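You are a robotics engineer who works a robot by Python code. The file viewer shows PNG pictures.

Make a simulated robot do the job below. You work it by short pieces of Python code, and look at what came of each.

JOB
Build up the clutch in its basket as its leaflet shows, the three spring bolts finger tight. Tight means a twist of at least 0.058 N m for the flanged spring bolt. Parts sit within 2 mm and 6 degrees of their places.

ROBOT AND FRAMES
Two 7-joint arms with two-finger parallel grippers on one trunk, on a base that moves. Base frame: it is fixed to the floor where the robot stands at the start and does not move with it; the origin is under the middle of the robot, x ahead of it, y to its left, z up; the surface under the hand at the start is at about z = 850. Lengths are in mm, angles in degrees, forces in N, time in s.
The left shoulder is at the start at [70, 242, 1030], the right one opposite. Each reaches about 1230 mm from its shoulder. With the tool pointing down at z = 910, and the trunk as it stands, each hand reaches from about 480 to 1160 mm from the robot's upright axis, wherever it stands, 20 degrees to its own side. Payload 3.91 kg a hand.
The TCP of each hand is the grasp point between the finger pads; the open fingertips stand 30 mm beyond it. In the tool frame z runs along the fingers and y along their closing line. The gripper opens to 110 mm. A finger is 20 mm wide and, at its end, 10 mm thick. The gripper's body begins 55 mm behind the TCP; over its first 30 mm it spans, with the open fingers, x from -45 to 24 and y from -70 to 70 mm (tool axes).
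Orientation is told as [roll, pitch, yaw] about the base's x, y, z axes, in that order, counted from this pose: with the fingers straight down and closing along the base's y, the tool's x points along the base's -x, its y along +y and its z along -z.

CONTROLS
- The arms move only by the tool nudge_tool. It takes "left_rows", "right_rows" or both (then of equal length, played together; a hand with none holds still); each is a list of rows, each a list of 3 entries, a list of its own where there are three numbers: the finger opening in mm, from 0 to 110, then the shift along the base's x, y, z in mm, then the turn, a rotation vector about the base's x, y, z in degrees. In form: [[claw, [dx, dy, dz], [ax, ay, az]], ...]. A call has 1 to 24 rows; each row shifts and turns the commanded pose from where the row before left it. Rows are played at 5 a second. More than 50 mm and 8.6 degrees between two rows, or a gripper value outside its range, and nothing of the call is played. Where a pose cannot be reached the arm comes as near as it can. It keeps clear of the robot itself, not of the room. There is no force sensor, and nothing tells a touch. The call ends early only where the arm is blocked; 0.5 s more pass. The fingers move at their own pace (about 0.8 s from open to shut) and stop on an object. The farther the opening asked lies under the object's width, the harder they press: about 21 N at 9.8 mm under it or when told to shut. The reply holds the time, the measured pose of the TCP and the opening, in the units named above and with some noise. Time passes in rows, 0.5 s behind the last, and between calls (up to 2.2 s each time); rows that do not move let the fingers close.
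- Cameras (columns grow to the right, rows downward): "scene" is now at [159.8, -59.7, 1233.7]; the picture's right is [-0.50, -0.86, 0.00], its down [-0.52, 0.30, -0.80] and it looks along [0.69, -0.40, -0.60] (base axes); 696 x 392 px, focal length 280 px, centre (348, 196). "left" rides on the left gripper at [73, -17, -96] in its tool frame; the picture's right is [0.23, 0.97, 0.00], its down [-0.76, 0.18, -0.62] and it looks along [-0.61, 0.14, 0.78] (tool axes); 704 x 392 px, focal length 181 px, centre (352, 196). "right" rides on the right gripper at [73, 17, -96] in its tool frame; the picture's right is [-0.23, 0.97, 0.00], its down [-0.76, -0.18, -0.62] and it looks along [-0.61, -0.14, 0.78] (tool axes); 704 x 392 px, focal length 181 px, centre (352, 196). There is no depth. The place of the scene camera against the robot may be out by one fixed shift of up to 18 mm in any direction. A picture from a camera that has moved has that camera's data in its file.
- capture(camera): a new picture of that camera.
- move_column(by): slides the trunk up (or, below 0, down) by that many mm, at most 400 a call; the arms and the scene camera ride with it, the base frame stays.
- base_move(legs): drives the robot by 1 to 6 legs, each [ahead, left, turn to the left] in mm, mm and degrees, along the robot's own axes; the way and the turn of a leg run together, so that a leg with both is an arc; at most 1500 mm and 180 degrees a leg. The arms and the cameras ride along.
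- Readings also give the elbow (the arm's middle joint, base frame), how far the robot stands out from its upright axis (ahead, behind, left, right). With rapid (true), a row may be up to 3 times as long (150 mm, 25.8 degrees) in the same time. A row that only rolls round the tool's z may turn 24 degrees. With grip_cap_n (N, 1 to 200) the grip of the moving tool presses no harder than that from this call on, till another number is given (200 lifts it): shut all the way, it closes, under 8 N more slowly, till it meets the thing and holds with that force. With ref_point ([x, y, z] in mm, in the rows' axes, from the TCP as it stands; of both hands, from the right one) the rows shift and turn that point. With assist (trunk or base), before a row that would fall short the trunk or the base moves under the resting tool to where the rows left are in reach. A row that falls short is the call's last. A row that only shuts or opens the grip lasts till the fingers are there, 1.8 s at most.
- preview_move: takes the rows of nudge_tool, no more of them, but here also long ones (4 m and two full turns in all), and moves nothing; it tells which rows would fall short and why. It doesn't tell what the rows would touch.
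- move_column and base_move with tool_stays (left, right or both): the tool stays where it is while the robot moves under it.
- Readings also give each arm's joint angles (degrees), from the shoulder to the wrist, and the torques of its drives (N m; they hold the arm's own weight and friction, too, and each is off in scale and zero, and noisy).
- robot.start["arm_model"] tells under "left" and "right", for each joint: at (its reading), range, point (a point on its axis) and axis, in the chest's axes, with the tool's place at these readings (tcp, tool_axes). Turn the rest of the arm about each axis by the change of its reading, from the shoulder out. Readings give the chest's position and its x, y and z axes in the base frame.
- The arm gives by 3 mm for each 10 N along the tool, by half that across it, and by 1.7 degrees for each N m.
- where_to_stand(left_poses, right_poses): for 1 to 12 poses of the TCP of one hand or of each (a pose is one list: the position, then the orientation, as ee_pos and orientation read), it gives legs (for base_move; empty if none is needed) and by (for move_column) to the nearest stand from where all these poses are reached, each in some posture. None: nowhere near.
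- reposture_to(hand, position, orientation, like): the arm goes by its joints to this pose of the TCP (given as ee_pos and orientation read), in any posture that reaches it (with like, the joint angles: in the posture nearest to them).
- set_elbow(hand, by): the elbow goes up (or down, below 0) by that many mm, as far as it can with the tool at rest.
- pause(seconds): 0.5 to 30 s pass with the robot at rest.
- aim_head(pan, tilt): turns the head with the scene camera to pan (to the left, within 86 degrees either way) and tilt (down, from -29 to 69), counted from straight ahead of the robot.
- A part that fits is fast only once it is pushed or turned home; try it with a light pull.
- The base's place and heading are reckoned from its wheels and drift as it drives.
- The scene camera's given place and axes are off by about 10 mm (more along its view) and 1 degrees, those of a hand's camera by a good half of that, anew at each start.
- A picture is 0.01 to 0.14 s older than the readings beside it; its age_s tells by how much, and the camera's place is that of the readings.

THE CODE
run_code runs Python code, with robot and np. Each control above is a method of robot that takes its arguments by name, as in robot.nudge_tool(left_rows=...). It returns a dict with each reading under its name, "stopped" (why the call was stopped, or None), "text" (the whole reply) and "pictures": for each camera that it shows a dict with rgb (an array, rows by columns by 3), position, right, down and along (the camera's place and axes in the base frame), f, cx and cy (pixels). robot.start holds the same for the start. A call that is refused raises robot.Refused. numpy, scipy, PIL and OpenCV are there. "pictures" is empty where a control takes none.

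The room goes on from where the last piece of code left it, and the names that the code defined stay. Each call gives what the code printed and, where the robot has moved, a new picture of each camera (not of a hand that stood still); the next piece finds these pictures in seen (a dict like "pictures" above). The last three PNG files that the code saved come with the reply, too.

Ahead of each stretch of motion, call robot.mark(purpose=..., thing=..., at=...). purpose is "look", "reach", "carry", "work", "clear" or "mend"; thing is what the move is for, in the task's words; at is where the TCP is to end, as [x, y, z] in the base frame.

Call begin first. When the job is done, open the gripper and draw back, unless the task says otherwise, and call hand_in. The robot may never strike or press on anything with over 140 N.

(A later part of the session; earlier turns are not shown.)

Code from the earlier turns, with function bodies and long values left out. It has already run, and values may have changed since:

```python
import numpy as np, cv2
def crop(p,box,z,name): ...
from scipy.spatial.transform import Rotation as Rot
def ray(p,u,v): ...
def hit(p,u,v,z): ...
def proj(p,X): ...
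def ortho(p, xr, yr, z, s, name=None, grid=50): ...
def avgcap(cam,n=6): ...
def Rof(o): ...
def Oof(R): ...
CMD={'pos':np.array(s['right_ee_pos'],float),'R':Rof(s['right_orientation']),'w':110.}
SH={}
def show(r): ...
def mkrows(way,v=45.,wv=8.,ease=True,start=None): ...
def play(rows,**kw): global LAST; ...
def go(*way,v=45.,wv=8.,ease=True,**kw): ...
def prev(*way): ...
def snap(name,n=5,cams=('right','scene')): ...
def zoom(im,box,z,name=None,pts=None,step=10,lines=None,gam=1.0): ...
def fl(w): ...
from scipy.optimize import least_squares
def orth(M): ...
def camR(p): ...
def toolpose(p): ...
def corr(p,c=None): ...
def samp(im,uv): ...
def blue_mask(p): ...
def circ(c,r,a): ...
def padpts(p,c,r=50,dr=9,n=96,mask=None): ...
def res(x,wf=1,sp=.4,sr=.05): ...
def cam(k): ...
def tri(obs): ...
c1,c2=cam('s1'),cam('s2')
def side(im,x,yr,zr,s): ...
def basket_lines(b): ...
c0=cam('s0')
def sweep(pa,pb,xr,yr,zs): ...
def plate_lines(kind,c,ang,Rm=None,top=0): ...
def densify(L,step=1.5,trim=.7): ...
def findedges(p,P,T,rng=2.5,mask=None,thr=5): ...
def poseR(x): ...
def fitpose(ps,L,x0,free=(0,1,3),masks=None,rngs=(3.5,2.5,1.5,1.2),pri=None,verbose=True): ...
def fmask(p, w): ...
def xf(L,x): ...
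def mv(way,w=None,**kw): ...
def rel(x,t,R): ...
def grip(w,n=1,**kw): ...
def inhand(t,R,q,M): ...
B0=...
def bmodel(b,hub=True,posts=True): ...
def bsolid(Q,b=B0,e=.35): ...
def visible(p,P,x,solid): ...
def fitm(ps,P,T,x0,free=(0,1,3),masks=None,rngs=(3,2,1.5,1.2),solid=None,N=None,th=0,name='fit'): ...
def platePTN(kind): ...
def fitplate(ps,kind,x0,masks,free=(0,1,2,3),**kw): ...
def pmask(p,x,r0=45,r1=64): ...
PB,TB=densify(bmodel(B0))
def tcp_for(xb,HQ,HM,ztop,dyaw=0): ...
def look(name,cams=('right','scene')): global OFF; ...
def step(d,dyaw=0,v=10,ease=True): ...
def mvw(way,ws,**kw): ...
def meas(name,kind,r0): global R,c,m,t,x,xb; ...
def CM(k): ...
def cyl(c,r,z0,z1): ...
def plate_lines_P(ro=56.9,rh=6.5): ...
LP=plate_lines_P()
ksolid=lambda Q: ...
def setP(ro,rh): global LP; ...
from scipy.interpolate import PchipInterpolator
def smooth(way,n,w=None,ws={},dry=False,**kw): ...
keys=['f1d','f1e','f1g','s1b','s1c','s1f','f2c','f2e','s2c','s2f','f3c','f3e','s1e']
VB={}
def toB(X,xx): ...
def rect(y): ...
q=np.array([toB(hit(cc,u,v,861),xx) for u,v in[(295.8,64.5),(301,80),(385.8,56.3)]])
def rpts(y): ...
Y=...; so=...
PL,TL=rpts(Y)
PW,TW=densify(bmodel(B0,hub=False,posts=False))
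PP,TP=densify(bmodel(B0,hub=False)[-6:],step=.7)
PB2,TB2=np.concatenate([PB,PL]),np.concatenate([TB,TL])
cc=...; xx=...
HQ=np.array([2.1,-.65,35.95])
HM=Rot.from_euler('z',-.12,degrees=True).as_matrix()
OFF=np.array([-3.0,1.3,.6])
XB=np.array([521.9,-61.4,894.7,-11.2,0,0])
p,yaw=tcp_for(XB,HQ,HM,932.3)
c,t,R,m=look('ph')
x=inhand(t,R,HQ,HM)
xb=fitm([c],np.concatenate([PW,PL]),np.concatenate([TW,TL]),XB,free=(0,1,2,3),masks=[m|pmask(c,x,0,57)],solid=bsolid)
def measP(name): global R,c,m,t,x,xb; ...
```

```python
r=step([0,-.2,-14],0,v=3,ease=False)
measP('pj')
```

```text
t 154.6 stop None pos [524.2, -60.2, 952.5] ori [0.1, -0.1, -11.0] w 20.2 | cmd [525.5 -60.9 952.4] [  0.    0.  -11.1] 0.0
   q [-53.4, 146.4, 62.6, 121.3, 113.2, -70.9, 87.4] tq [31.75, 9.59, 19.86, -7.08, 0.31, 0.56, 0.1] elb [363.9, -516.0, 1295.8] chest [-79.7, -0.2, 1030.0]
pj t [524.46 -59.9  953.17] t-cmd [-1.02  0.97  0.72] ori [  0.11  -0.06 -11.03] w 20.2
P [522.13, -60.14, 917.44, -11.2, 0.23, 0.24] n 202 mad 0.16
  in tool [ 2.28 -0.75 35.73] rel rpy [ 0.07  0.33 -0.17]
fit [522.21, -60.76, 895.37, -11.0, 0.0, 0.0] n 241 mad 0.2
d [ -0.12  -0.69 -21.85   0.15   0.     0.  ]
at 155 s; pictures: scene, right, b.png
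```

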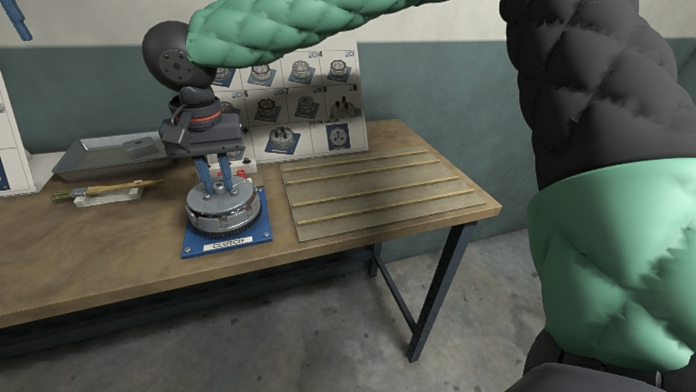

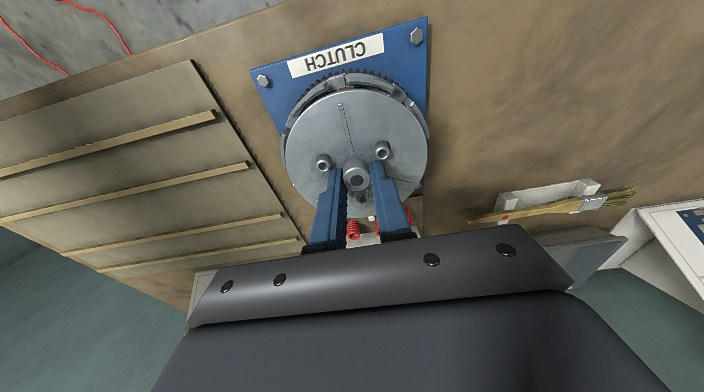

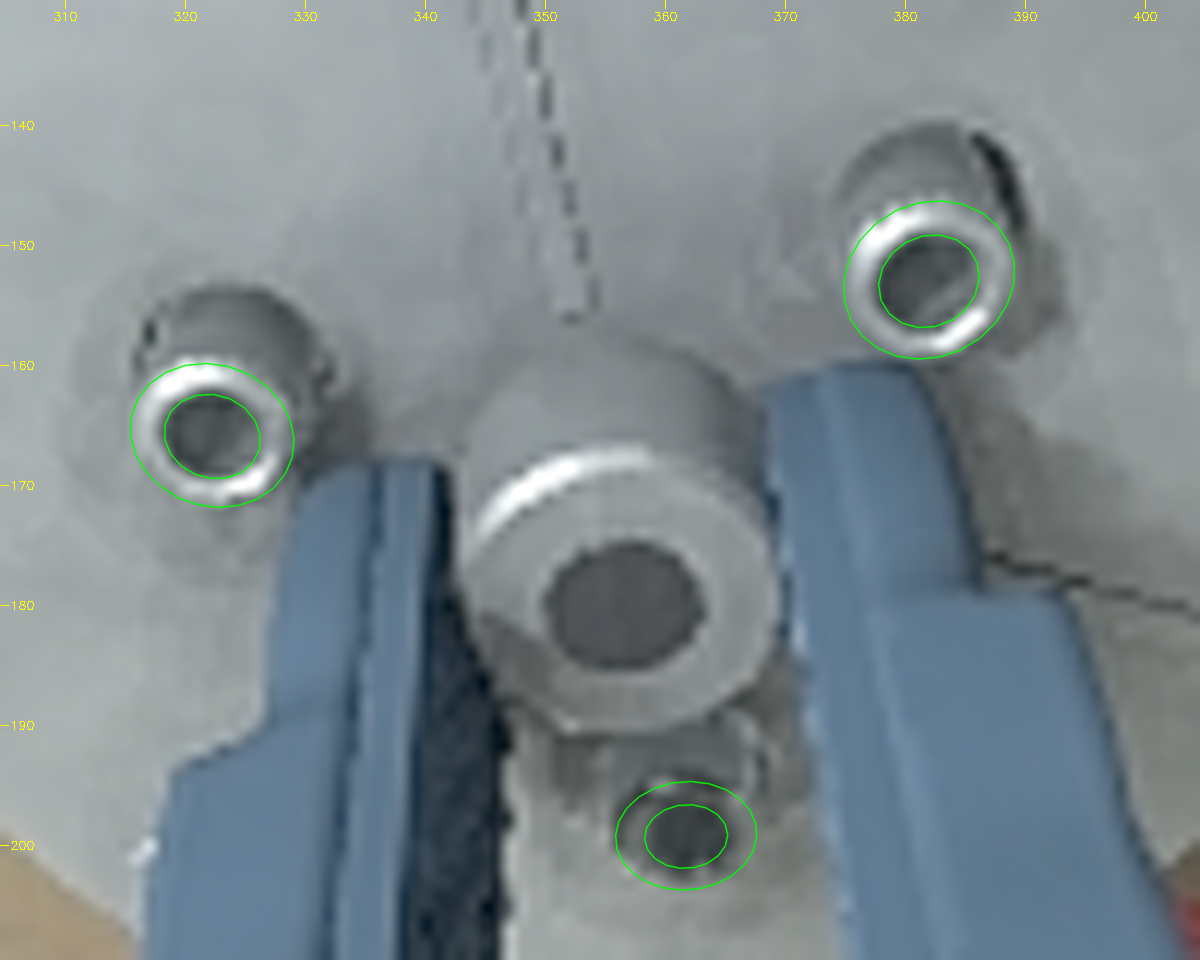

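```python
r=step([-.1,-.6,-18.8],0,v=5)
measP('pk')
zoom(c,(260,70,460,250),6,'a.png')
```

```text
t 155.8 stop None pos [524.8, -62.1, 934.0] ori [0.2, -0.1, -11.1] w 20.2 | cmd [525.4 -61.5 933.6] [  0.    0.  -11.1] 0.0
   q [-54.7, 146.3, 61.9, 121.9, 111.4, -69.6, 88.3] tq [28.57, 10.59, 16.89, -6.05, 0.7, -0.07, 0.23] elb [369.9, -515.0, 1285.4] chest [-79.5, 0.1, 1030.4]
pk t [524.54 -61.27 933.83] t-cmd [-0.84  0.2   0.18] ori [  0.29  -0.12 -11.22] w 20.2
P [522.66, -61.3, 897.63, -11.32, -0.09, 0.01] n 195 mad 0.17
  in tool [ 1.91 -0.58 36.2 ] rel rpy [-0.38  0.11 -0.11]
fit [522.86, -61.02, 895.18, -11.13, 0.0, 0.0] n 366 mad 0.23
d [ 0.39  0.31 -2.69  0.21  0.    0.  ]
at 156 s; pictures: scene, right, b.png, a.png
```

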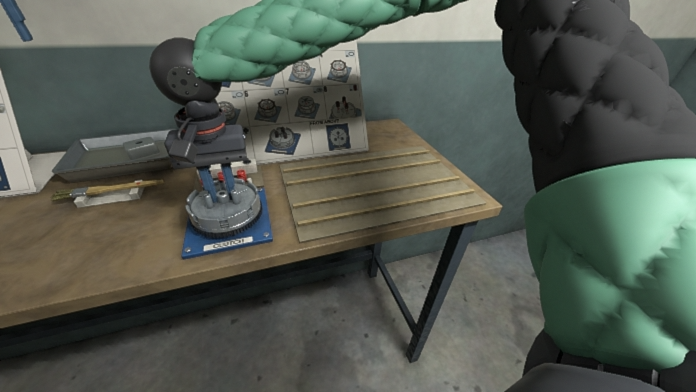

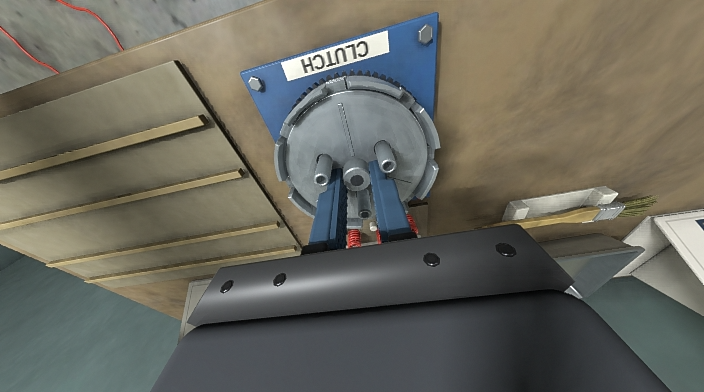

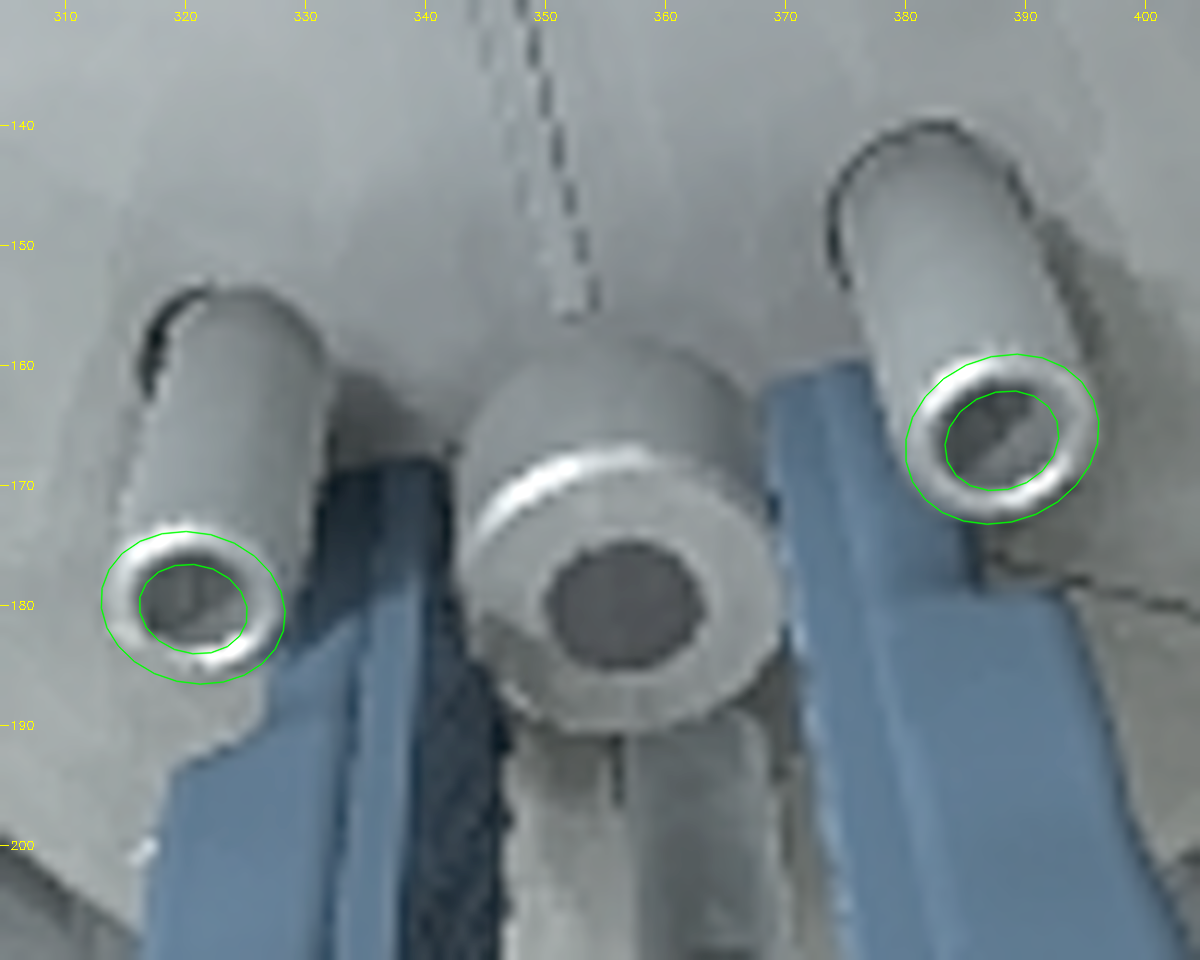

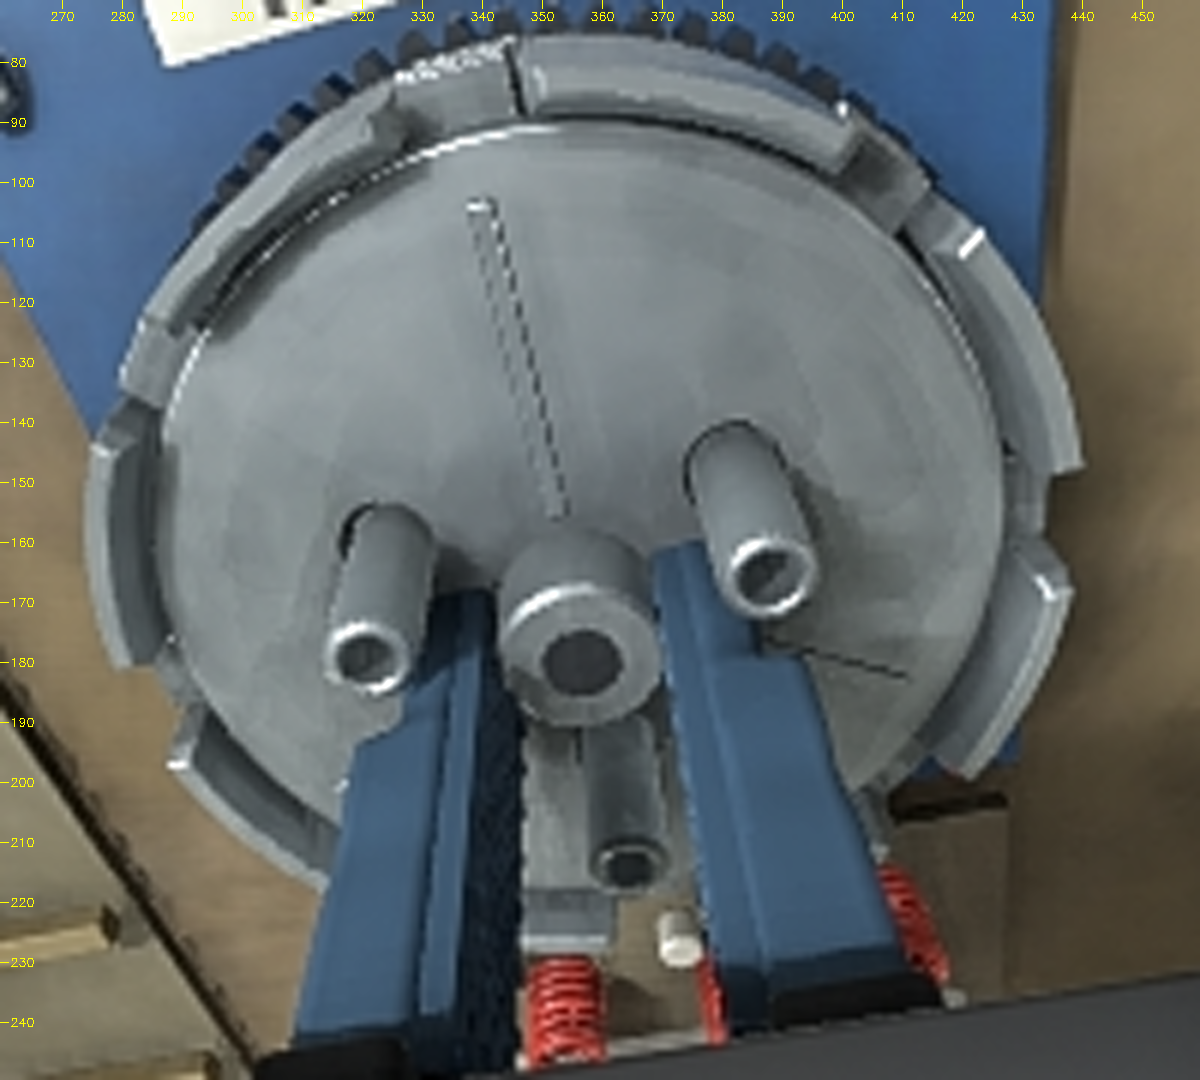

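```python
robot.mark(purpose='clear',thing='pressure plate',at=[524,-61,970])
r=grip(24,2); r=step([0,0,36],0,v=14)
c,t,R,m=look('pl')
xb=fitm([c],np.concatenate([PW,PL,PP]),np.concatenate([TW,TL,TP]),XB,free=(0,1,2,3),masks=[m],solid=bsolid)
x=fitplate([c],'P',[*xb[:2],xb[2]+2.7,xb[3]],[m],free=range(6),solid=lambda Q:ksolid(Q)|bsolid(Q+[0,0,2.7]))
zoom(CM('pb'),(400,145,525,230),10,'a.png',gam=.7)
zoom(CM('f2b'),(440,140,560,230),10,'b.png',gam=.7)
zoom(CM('f2e'),(345,195,435,250),12,'c.png',gam=.7)
```

```text
t 156.8 stop None pos [523.0, -60.2, 933.1] ori [0.1, -0.1, -11.1] w 24.0 | cmd [525.4 -61.5 933.6] [  0.    0.  -11.1] 24.0
   q [-54.7, 146.4, 61.8, 121.9, 111.4, -69.6, 88.3] tq [31.29, 10.01, 18.34, -7.81, -0.09, 0.39, 0.07] elb [371.6, -515.5, 1288.6] chest [-79.9, -0.1, 1030.4]
t 158.0 stop None pos [523.2, -61.0, 971.9] ori [0.1, -0.1, -11.1] w 24.0 | cmd [525.4 -61.5 969.6] [  0.    0.  -11.1] 24.0
   q [-52.3, 146.0, 63.4, 120.8, 114.8, -72.1, 86.7] tq [30.3, 9.94, 18.43, -8.56, -0.08, 0.45, 0.07] elb [358.4, -520.6, 1303.3] chest [-80.4, 0.3, 1030.7]
pl t [523.39 -60.61 971.44] t-cmd [-1.99  0.85  1.79] ori [  0.21  -0.03 -11.29] w 24.0
fit [521.68, -60.39, 895.48, -11.28, 0.0, 0.0] n 515 mad 0.24
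P [521.46, -60.57, 898.12, -11.26, -0.1, 0.52] n 195 mad 0.11
at 158 s; pictures: scene, right, a.png, b.png, c.png
```

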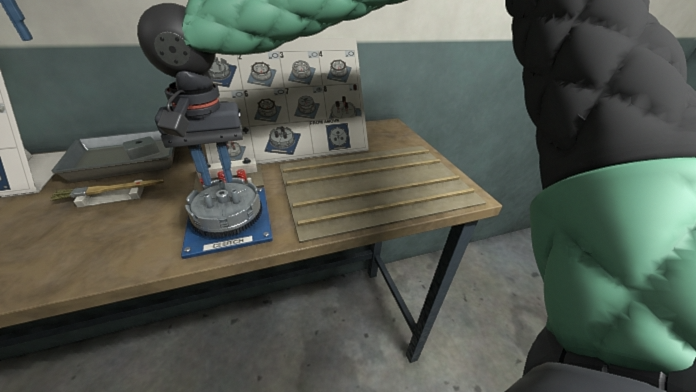

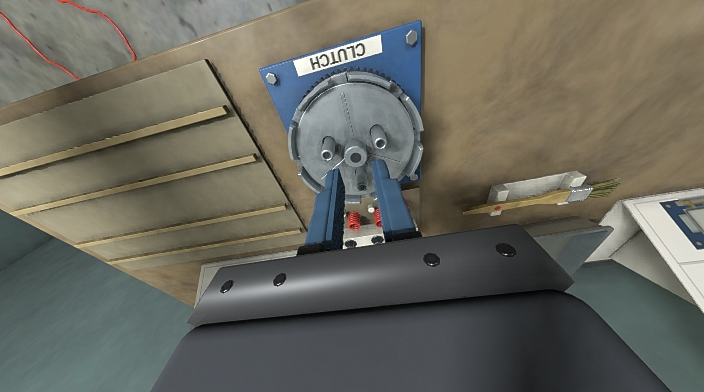

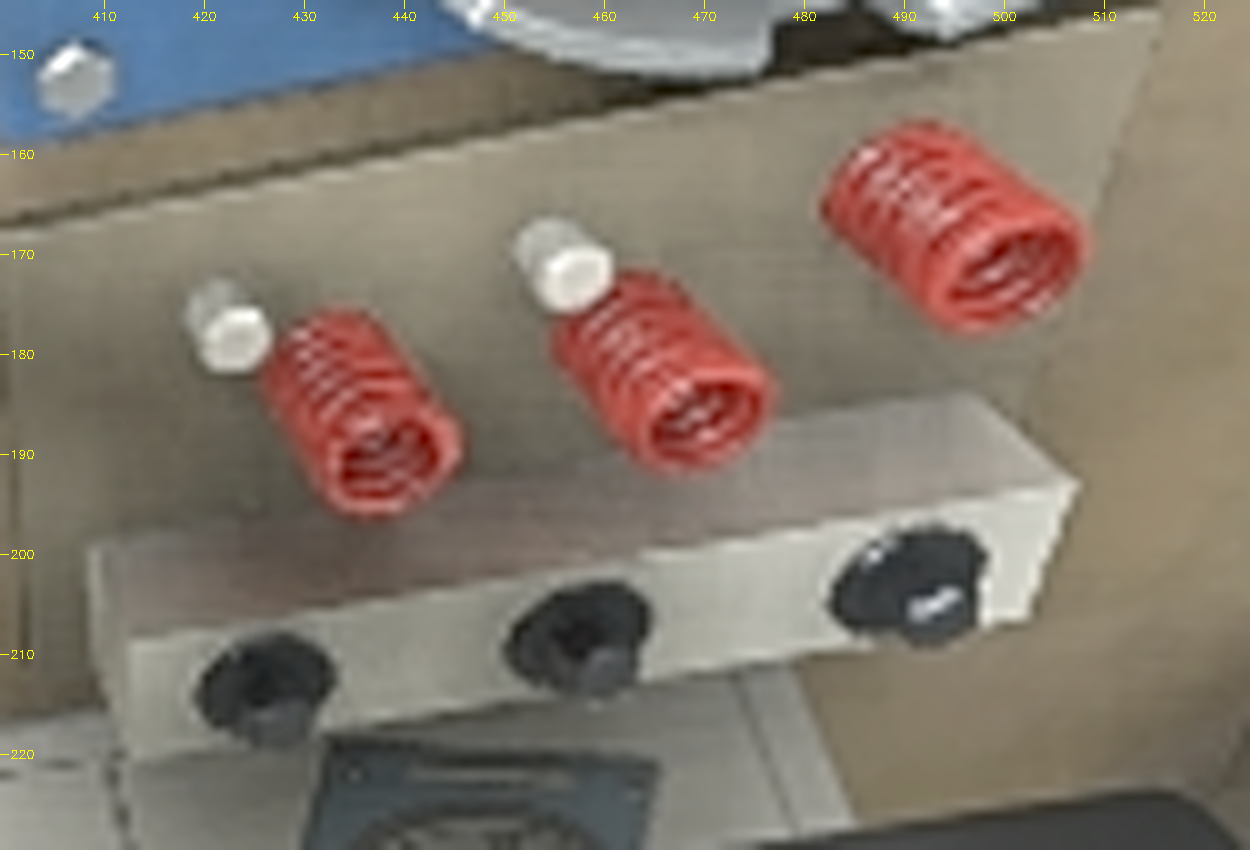

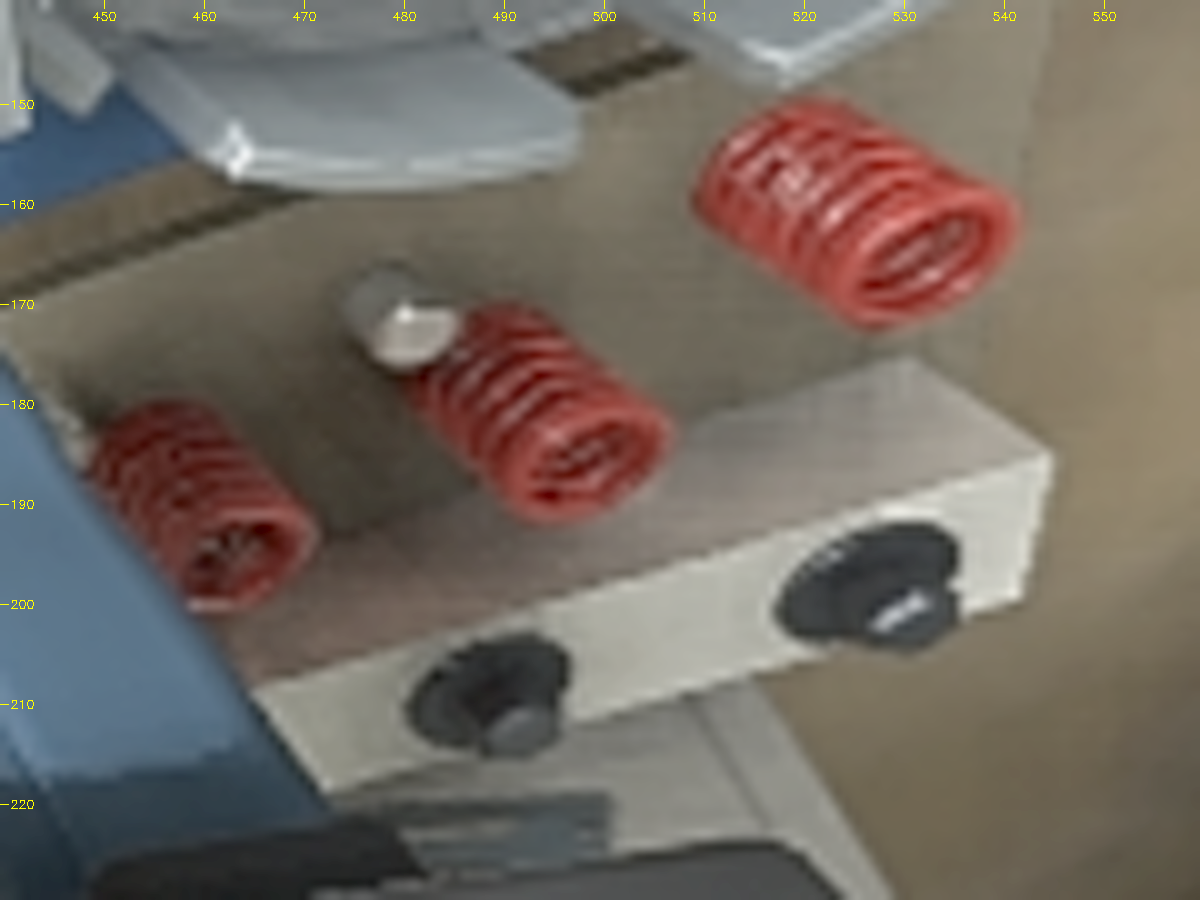

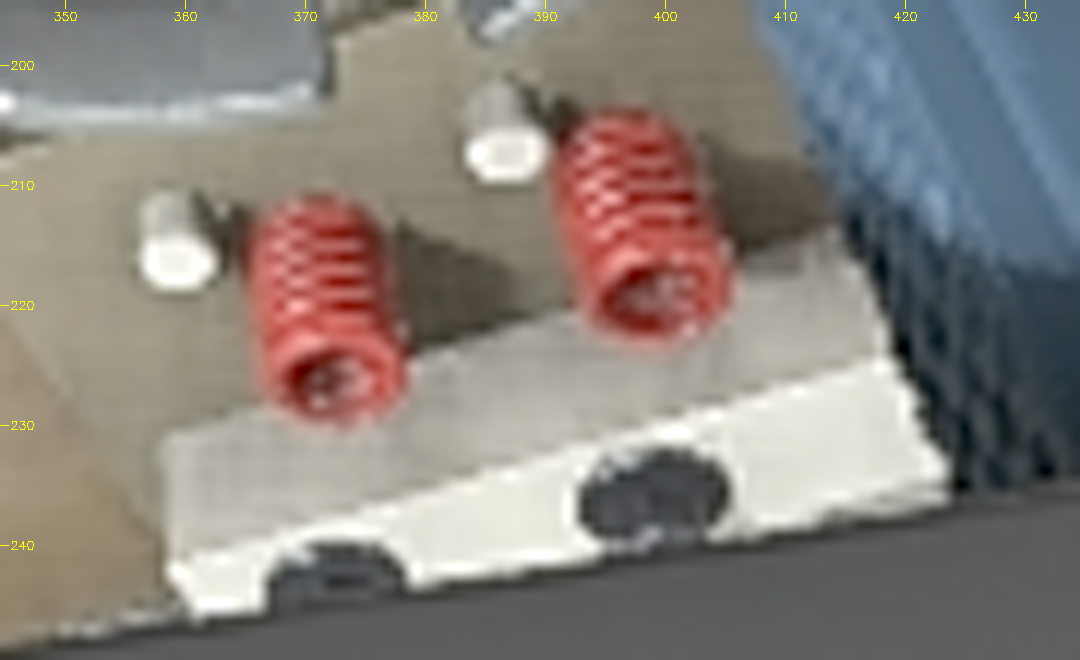

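```python
pb,f2b,f2e,s2a=CM('pb'),CM('f2b'),CM('f2e'),CM('s2a')
D={'sprR':[(pb,438.2,190),(f2b,463.2,195.3),(f2e,372.6,226),(s2a,587.5,174.3)],
'sprM':[(pb,469.5,186),(f2b,498,185.5),(f2e,399.4,219),(s2a,651.5,168.3)],
'sprL':[(pb,500.2,171.2),(f2b,532,165),(c1,602.5,151.8),(CM('f3e'),406,214.3)],
'pegR':[(pb,423,178.5),(f2e,359.3,216),(s2a,552.7,152.6)],'pegM':[(pb,456.8,172),(f2b,481,173),(f2e,386.5,207.3),(s2a,623.2,141.7)],
'flR':[(pb,426,213.3),(s2a,538.3,219.3)],'flM':[(pb,457.3,208.5),(s2a,598.5,211.5),(f2b,488.5,209),(f2e,399,236)],'flL':[(pb,490.3,203),(s2a,662.5,203.7),(f2b,526.5,198)],
'hR':[(pb,426.5,217),(s2a,547,226)],'hM':[(pb,459.3,211.7),(s2a,610.3,219.3),(f2b,491.5,212.5)],'hL':[(pb,493.3,206),(s2a,677.5,210.3),(f2b,530.3,201.5)],
'blockc':[(pb,412.5,208.5),(s2a,517,210.5),(f2e,358.5,241.5)],'matc':[(pb,399.7,167.5),(s2a,508,131.5)]}
TT={}
for k,o in D.items(): TT[k],e=tri(o); print(k,TT[k],e)
L=[]
for k in('sprR','sprM','sprL'): L+=cyl(TT[k],9,853,TT[k][2])
for k in('flR','flM','flL'): L+=cyl(TT[k],10.5,TT[k][2]-1,TT[k][2]+1)+cyl(TT[k],5.8,TT[k][2]+1,TT[k][2]+9)
zoom(s2a,(490,100,704,240),6,'a.png',gam=.7,lines=[proj(s2a,l) for l in L])
zoom(pb,(400,145,525,230),10,'b.png',gam=.7,lines=[proj(pb,l) for l in L])
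# leaflet corners
print(tri([(c1,352,190.3),(c0,400,61.5)]), tri([(SH['s0']['scene'],190,47),(SH['pl']['scene'],184,41)]))
```

```text
sprR [ 641.5 -115.7  877.8] [[-0.2, 0.1], [0.3, -0.3], [-0.4, -0.6], [0.5, 1.9]]
sprM [652.4 -76.4 877.4] [[-0.2, -0.1], [0.5, -0.0], [-0.4, -0.7], [0.4, 1.7]]
sprL [645.4 -38.7 876.1] [[0.3, -0.1], [0.8, -0.0], [-0.6, -0.2], [-0.2, 0.2]]
pegR [ 626.2 -128.2  862.2] [[-0.0, -0.1], [-0.1, -0.3], [0.3, 0.9]]
pegM [634.6 -84.8 862.7] [[-0.3, 0.1], [0.3, -0.1], [-0.2, -0.4], [0.5, 0.9]]
flR [ 678.  -138.4  878.4] [[-0.0, -0.3], [0.0, 0.5]]
flM [687.1 -94.7 878.4] [[-0.0, -0.4], [-0.2, 1.2], [0.4, -0.0], [-0.2, -0.2]]
flL [695.8 -50.6 878.2] [[-0.2, -0.5], [0.1, 0.8], [0.2, 0.0]]
hR [ 674.4 -140.3  888.4] [[-0.0, -0.4], [0.0, 0.7]]
hM [685.1 -95.6 887. ] [[-0.0, -0.3], [-0.2, -0.1], [0.2, 0.3]]
hL [694.1 -51.5 886.4] [[-0.3, -0.3], [0.0, 0.3], [0.4, 0.1]]
blockc [ 661.9 -155.   876.8] [[-0.2, 0.1], [0.4, 0.3], [0.0, -0.2]]
matc [ 603.6 -152.7  850.3] [[0.0, 0.1], [-0.0, -0.1]]
(array([ 643.3, -465.8,  852.7]), [[-0.0, -0.0], [0.1, 0.0]]) (array([ 771.3,  -94.6, 1147.2]), [[-0.7, 0.5], [0.6, -0.4]])
at 158 s; pictures: a.png, b.png
```

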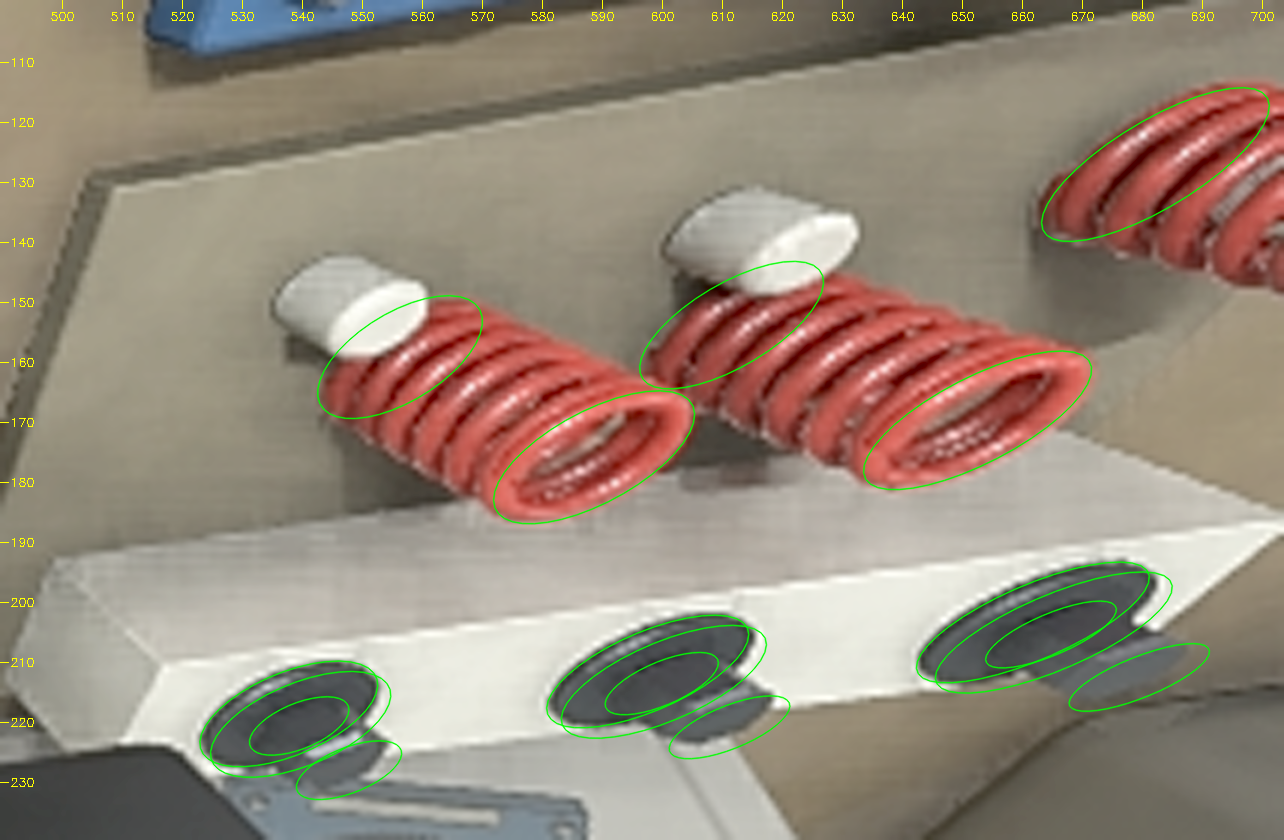

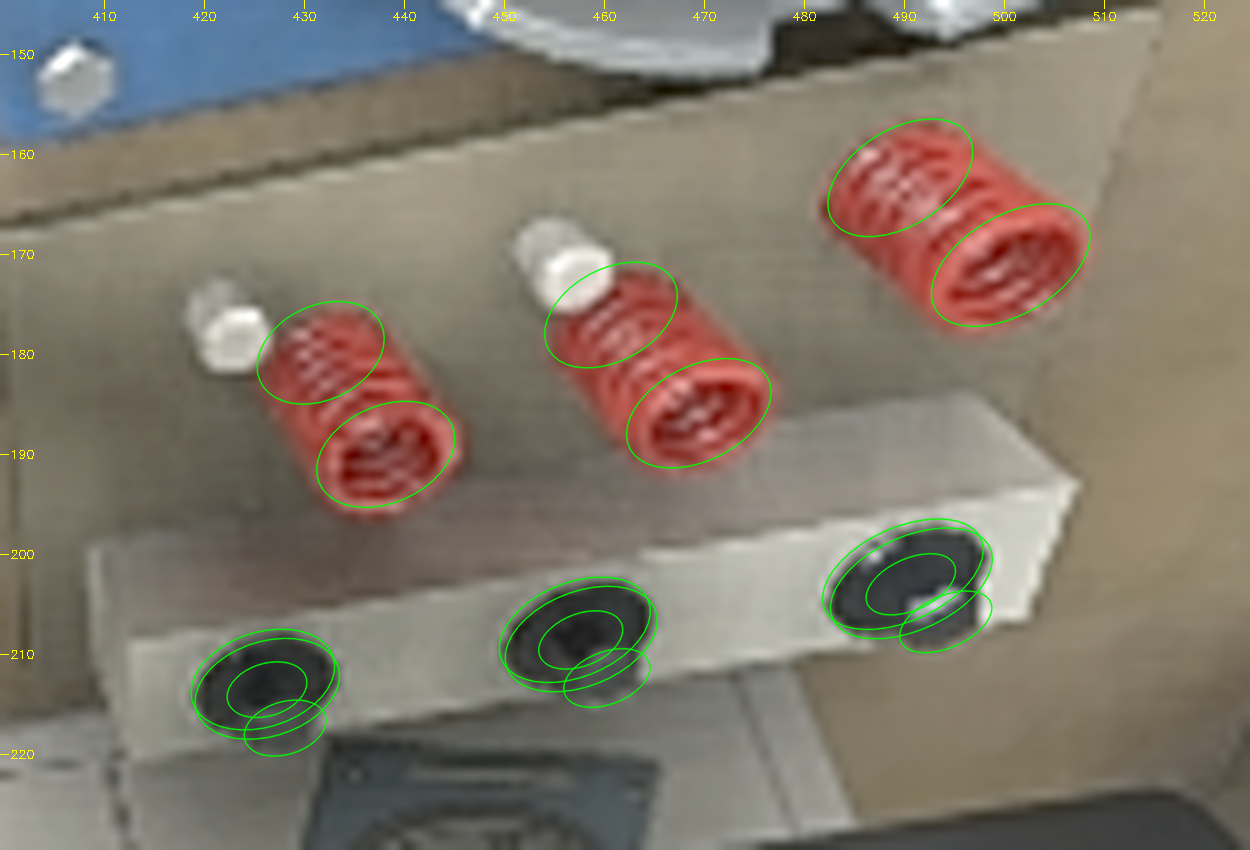

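```python
def redness(im):
    im=im.astype(float); return (im[...,0]-im[...,1])/(im.sum(-1)/3+15)
def sprpts(x,h=26,ro=9,rw=1.25):
    a=np.linspace(0,2*np.pi,60,endpoint=False); Q=[]
    for zc,sg in((-rw,1),(-h+rw,-1)):
        for b in(0,30,60,90): Q.append(circ([0,0,zc+sg*rw*np.sin(np.radians(b))],ro-rw+rw*np.cos(np.radians(b)),a))
    return np.concatenate(Q)@poseR(x).T+x[:3]
from scipy.spatial import ConvexHull
def hullpoly(p,X):
    uv=proj(p,X); return uv[ConvexHull(uv).vertices]
def sdist(poly,q):
    a=poly; b=np.roll(poly,-1,0); t=(b-a)/np.linalg.norm(b-a,axis=1)[:,None]; n=np.stack([t[:,1],-t[:,0]],1)
    return ((q[:,None]-a[None])*n[None]).sum(2).max(1)
def resample(poly,st=1.):
    P=np.vstack([poly,poly[:1]]); s_=np.r_[0,np.cumsum(np.linalg.norm(np.diff(P,axis=0),axis=1))]; u=np.arange(0,s_[-1],st)
    Q=np.stack([np.interp(u,s_,P[:,i]) for i in(0,1)],1); t=np.roll(Q,-1,0)-np.roll(Q,1,0); t/=np.linalg.norm(t,axis=1)[:,None]
    return Q,np.stack([t[:,1],-t[:,0]],1)
def fitspring(ps,x0,masks,free=(0,1),rngs=(5,3,2),h=26,ro=9):
    x=np.array(list(x0)+[0]*(6-len(x0)),float); free=list(free)
    for rng in rngs:
        E=[]
        for p,mk in zip(ps,masks):
            Q,n=resample(hullpoly(p,sprpts(x,h,ro))); ss=np.arange(-rng-1,rng+1.01,.2)
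            rd=np.clip(redness(samp(p['rgb'],Q[:,None]+ss[None,:,None]*n[:,None])),0,.9); e=[]
            for i in range(len(Q)):
                if mk is not None and mk[int(np.clip(Q[i,1],0,391)),int(np.clip(Q[i,0],0,703))]: continue
                lo=rd[i,-1]; hi=rd[i].max()
                if hi<.5 or lo>.3: continue
                lev=(lo+min(hi,.8))/2; j=np.where(rd[i]>lev)[0][-1]
                if j>=len(ss)-1: continue
                e.append(Q[i]+n[i]*(ss[j]+.2*(rd[i,j]-lev)/(rd[i,j]-rd[i,j+1])))
            E.append(np.array(e))
        def f(y):
            z=x.copy(); z[free]=y[:-1]
            return np.concatenate([sdist(hullpoly(p,sprpts(z,h,ro)),e)-y[-1] for p,e in zip(ps,E) if len(e)]+[[(y[-1]-.2)*4]])
        so=least_squares(f,np.r_[x[free],0.2],loss='cauchy',f_scale=.5,diff_step=None,x_scale=1); x[free]=so.x[:-1]
    print('spring',x.round(2).tolist(),'grow',so.x[-1].round(2),'n',len(so.fun),'mad',np.median(abs(so.fun)).round(2)); fitspring.E=E
    return x
SP={}
vs=['pb','f2b','f3e','s2b','pg','f2e']
for k in('sprR','sprM','sprL'):
    for h in(24,26,28):
        SP[k]=fitspring([CM(v) for v in vs],TT[k],[fmask(CM(v),SH[v]['r']['right_width']) for v in vs],free=(0,1,2),h=h)
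OFF=np.array([-2.3,.8,.3])
robot.mark(purpose='reach',thing='first spring',at=[652,-76,901])
r=smooth([([600,-70,968],-11.2),([651.5,-75.8,935],-11.2),([651.5,-75.8,914],-11.2)],8,ws={1:30})
c,t,R,m=look('spa')
x=fitspring([c],[*TT['sprM'][:2],878],[m]); rel(x,t,R)
zoom(c,(290,110,430,240),8,'a.png',lines=[np.vstack([hullpoly(c,sprpts(x))]*2)],pts=fitspring.E[0])
```

```text
spring [642.52, -115.81, 878.09, 0.0, 0.0, 0.0] grow 0.32 n 260 mad 0.3
spring [642.67, -115.82, 878.85, 0.0, 0.0, 0.0] grow 0.14 n 268 mad 0.36
spring [642.82, -115.88, 879.59, 0.0, 0.0, 0.0] grow -0.05 n 277 mad 0.5
spring [653.33, -76.27, 878.08, 0.0, 0.0, 0.0] grow 0.26 n 372 mad 0.3
spring [653.32, -76.24, 878.85, 0.0, 0.0, 0.0] grow 0.07 n 383 mad 0.33
spring [653.35, -76.19, 879.38, 0.0, 0.0, 0.0] grow -0.11 n 391 mad 0.42
spring [645.65, -39.42, 876.96, 0.0, 0.0, 0.0] grow 0.43 n 337 mad 0.23
spring [645.35, -39.59, 878.1, 0.0, 0.0, 0.0] grow 0.21 n 349 mad 0.25
spring [644.81, -39.83, 879.77, 0.0, 0.0, 0.0] grow -0.03 n 364 mad 0.36
NOT PLAYED 8 34.32931165965666 right hand would fall short: row 7 (row 7: joint 1, 2 at its end (1 is at the shoulder); short by 14.0 mm and 0.0 degrees; another posture of the arm reaches the last pose; with assist the robot looks for a place from which the rows are in reach)
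spa t [523.39 -60.61 971.44] t-cmd [-1.99  0.85  1.79] ori [  0.21  -0.03 -11.29] w 24.0
spring [653.18, -76.05, 878.0, 0.0, 0.0, 0.0] grow 0.16 n 25 mad 0.15
  in tool [-130.24    9.91   93.55] rel rpy [-0.2   0.07 11.29]
at 158 s; pictures: scene, a.png
```

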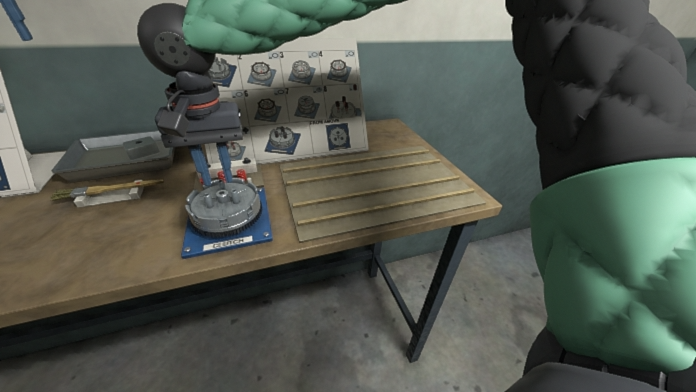

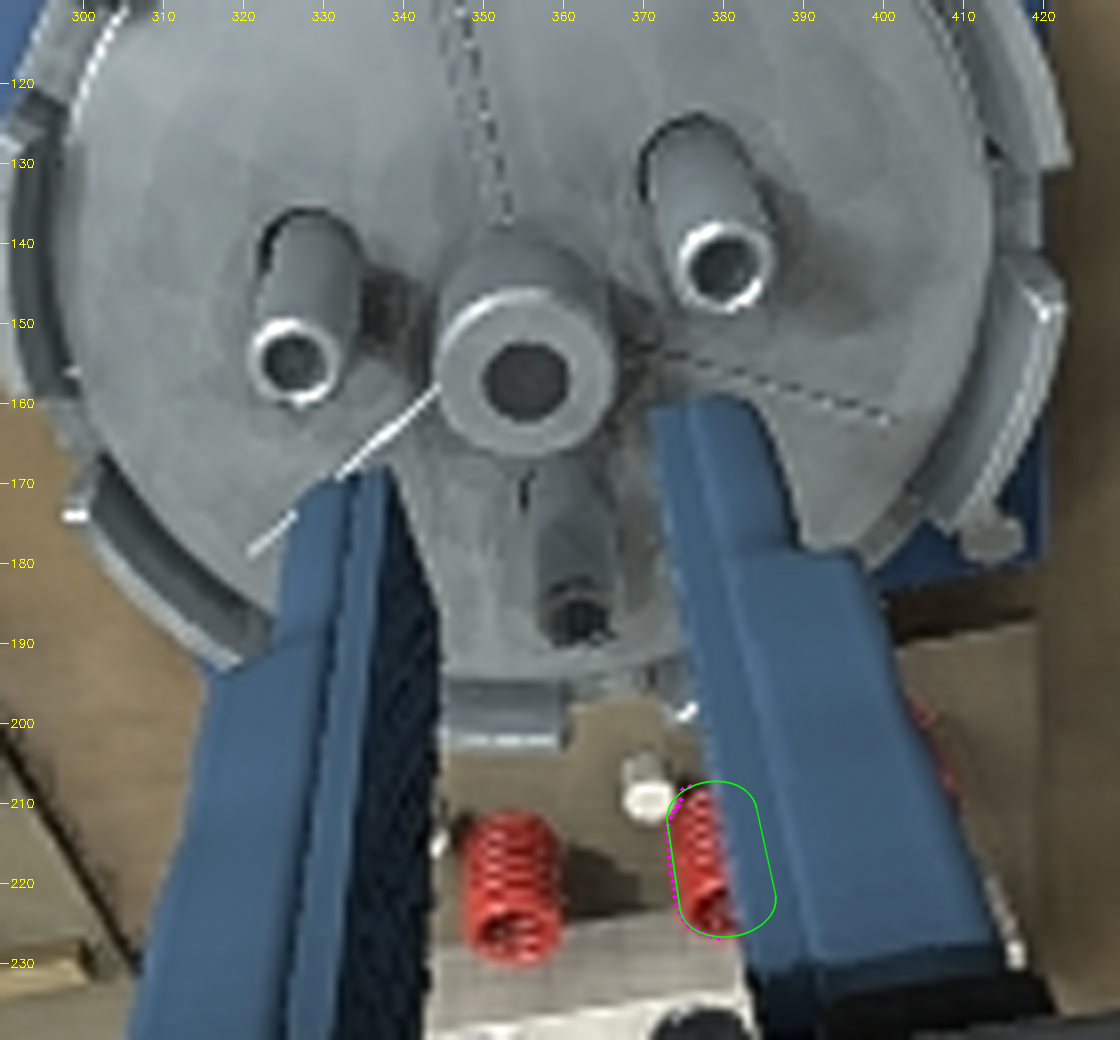

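```python
robot.mark(purpose='reach',thing='first spring',at=[652,-76,901])
r=robot.base_move(legs=[[0,150,0]],tool_stays='right'); LAST=r; print(r['text'])
c,t,R,m=look('spb')
PA,TA=np.concatenate([PW,PL,PP]),np.concatenate([TW,TL,TP])
xb=fitm([c],PA,TA,XB,free=(0,1,2,3),masks=[m],solid=bsolid,rngs=(8,6,4,3,2,1.5,1.2))
zoom(c,(240,30,480,240),5,'a.png',lines=[proj(c,l) for l in xf(bmodel(B0,hub=False)+rect(Y),xb)])
```

```text
clock: 161.9
left_ee_pos: [789.1, 363.1, 1165.1]
left_orientation: [0.1, 0.2, 0.0]
left_width: 110.2
left_joint angles: [104.0, 33.7, -75.2, 76.2, -83.8, 114.3, -134.7]
left_joint torques: [51.84, -2.74, 16.59, 0.01, -0.01, 0.18, -0.43]
left_elbow: [433.3, 659.0, 1152.7]
right_ee_pos: [523.7, -60.8, 970.7]
right_orientation: [0.2, -0.1, -11.0]
right_width: 24.0
right_joint angles: [-49.0, 129.6, 58.4, 124.5, 111.3, -77.5, 75.7]
right_joint torques: [27.64, 21.22, 19.39, -7.34, -0.03, 0.28, 0.19]
right_elbow: [272.9, -494.1, 1256.8]
trunk travel left (down, up): [-475.0, 465.0]
robot x, y, heading: [-95.5, 144.0, -0.0]
stands out: [947.0, 270.0, 605.0, 733.0]
chest position: [-79.6, 148.1, 1029.8]
chest axes: [[1.0, -0.0001, -0.0098], [0.0001, 1.0, 0.0007], [0.0098, -0.0007, 1.0]]
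head pan, tilt: [-30.1, 36.3]
spb t [523.6  -61.51 970.38] t-cmd [-1.79 -0.05  0.73] ori [  0.18  -0.09 -11.06] w 24.0
fit [521.91, -59.68, 895.13, -11.02, 0.0, 0.0] n 510 mad 0.26
at 162 s; pictures: scene, left, a.png
```

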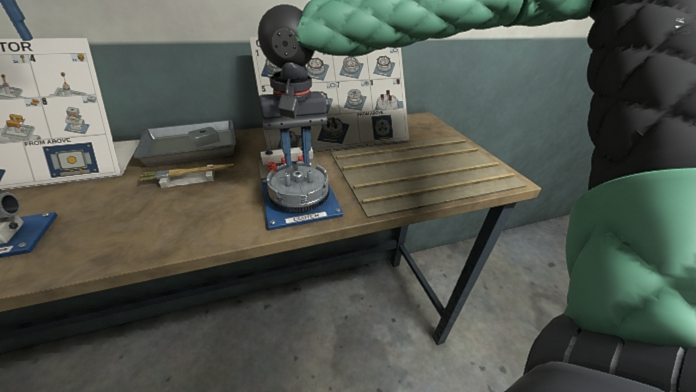

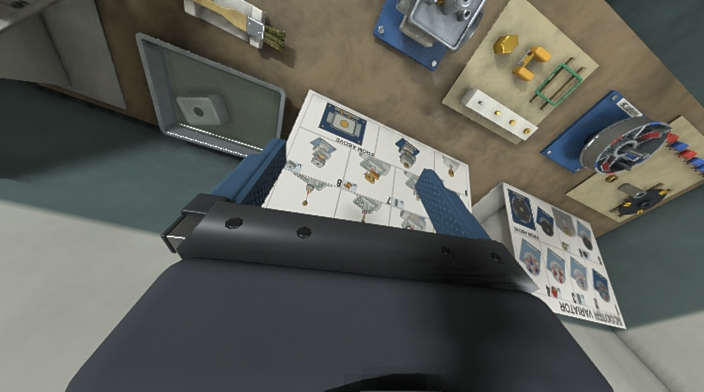

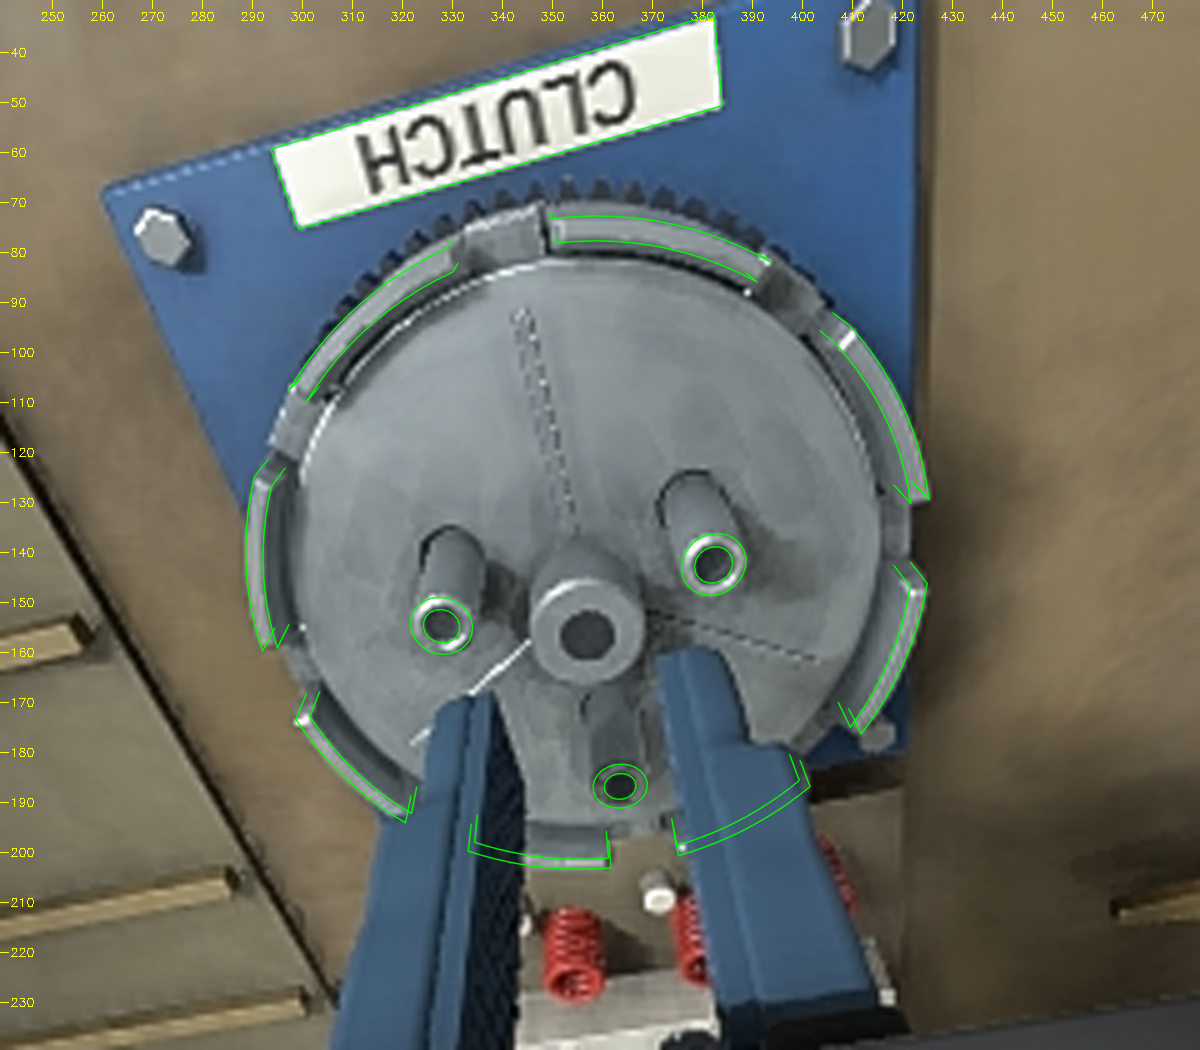

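```python
e=np.array([np.cos(np.radians(78.8)),np.sin(np.radians(78.8)),0]); P0=np.array([643.3,-465.8,852.7]); d=ray(c0,431.5,235.7)
X=c0['position']+d*((P0-c0['position'])@e)/(d@e); f_=np.array([e[1],-e[0],0]); print('leaflet top',X.round(0),'back',((X-P0)@f_).round(0),'lean',np.degrees(np.arctan2((X-P0)@f_,X[2]-P0[2])).round(1),'bolt to foot',(P0-TT['flM'])@f_)
XB=np.array([521.9,-60.0,895.0,-11.05,0,0])
OFF=np.array([-1,0,.3]); CMD['pos']=t-OFF; CMD['R']=Rof([0,0,-11.1])
r=smooth([([600,-70,968],-11.1),([652,-74.8,935],-11.1),([652,-74.8,914],-11.1)],8,ws={1:30})
c,t,R,m=look('spc')
x=fitspring([c],[653,-75,878.5],[m],h=25); rel(x,t,R)
zoom(c,(290,110,430,240),8,'a.png',lines=[np.vstack([hullpoly(c,sprpts(x,25))]*2)],pts=fitspring.E[0])
```

```text
leaflet top [ 790. -495. 1106.] back 150.0 lean 30.6 bolt to foot 29.114531933436993
t 164.7 stop None pos [651.8, -74.9, 915.9] ori [0.2, 0.0, -11.0] w 30.0 | cmd [653.  -74.8 913.7] [  0.    0.  -11.1] 30.0
   q [-57.1, 135.5, 56.5, 108.9, 109.0, -74.2, 66.0] tq [31.04, 15.43, 20.12, -6.36, 0.05, 0.4, 0.15] elb [332.3, -455.2, 1233.7] chest [-80.6, 148.2, 1028.1]
spc t [651.97 -74.78 915.82] t-cmd [-1.03  0.02  2.12] ori [  0.25   0.07 -11.06] w 30.0
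spring [653.89, -75.42, 878.5, 0.0, 0.0, 0.0] grow 0.49 n 87 mad 0.25
  in tool [-2.05 -0.42 37.31] rel rpy [-0.25 -0.02 11.06]
at 165 s; pictures: scene, right, a.png
```

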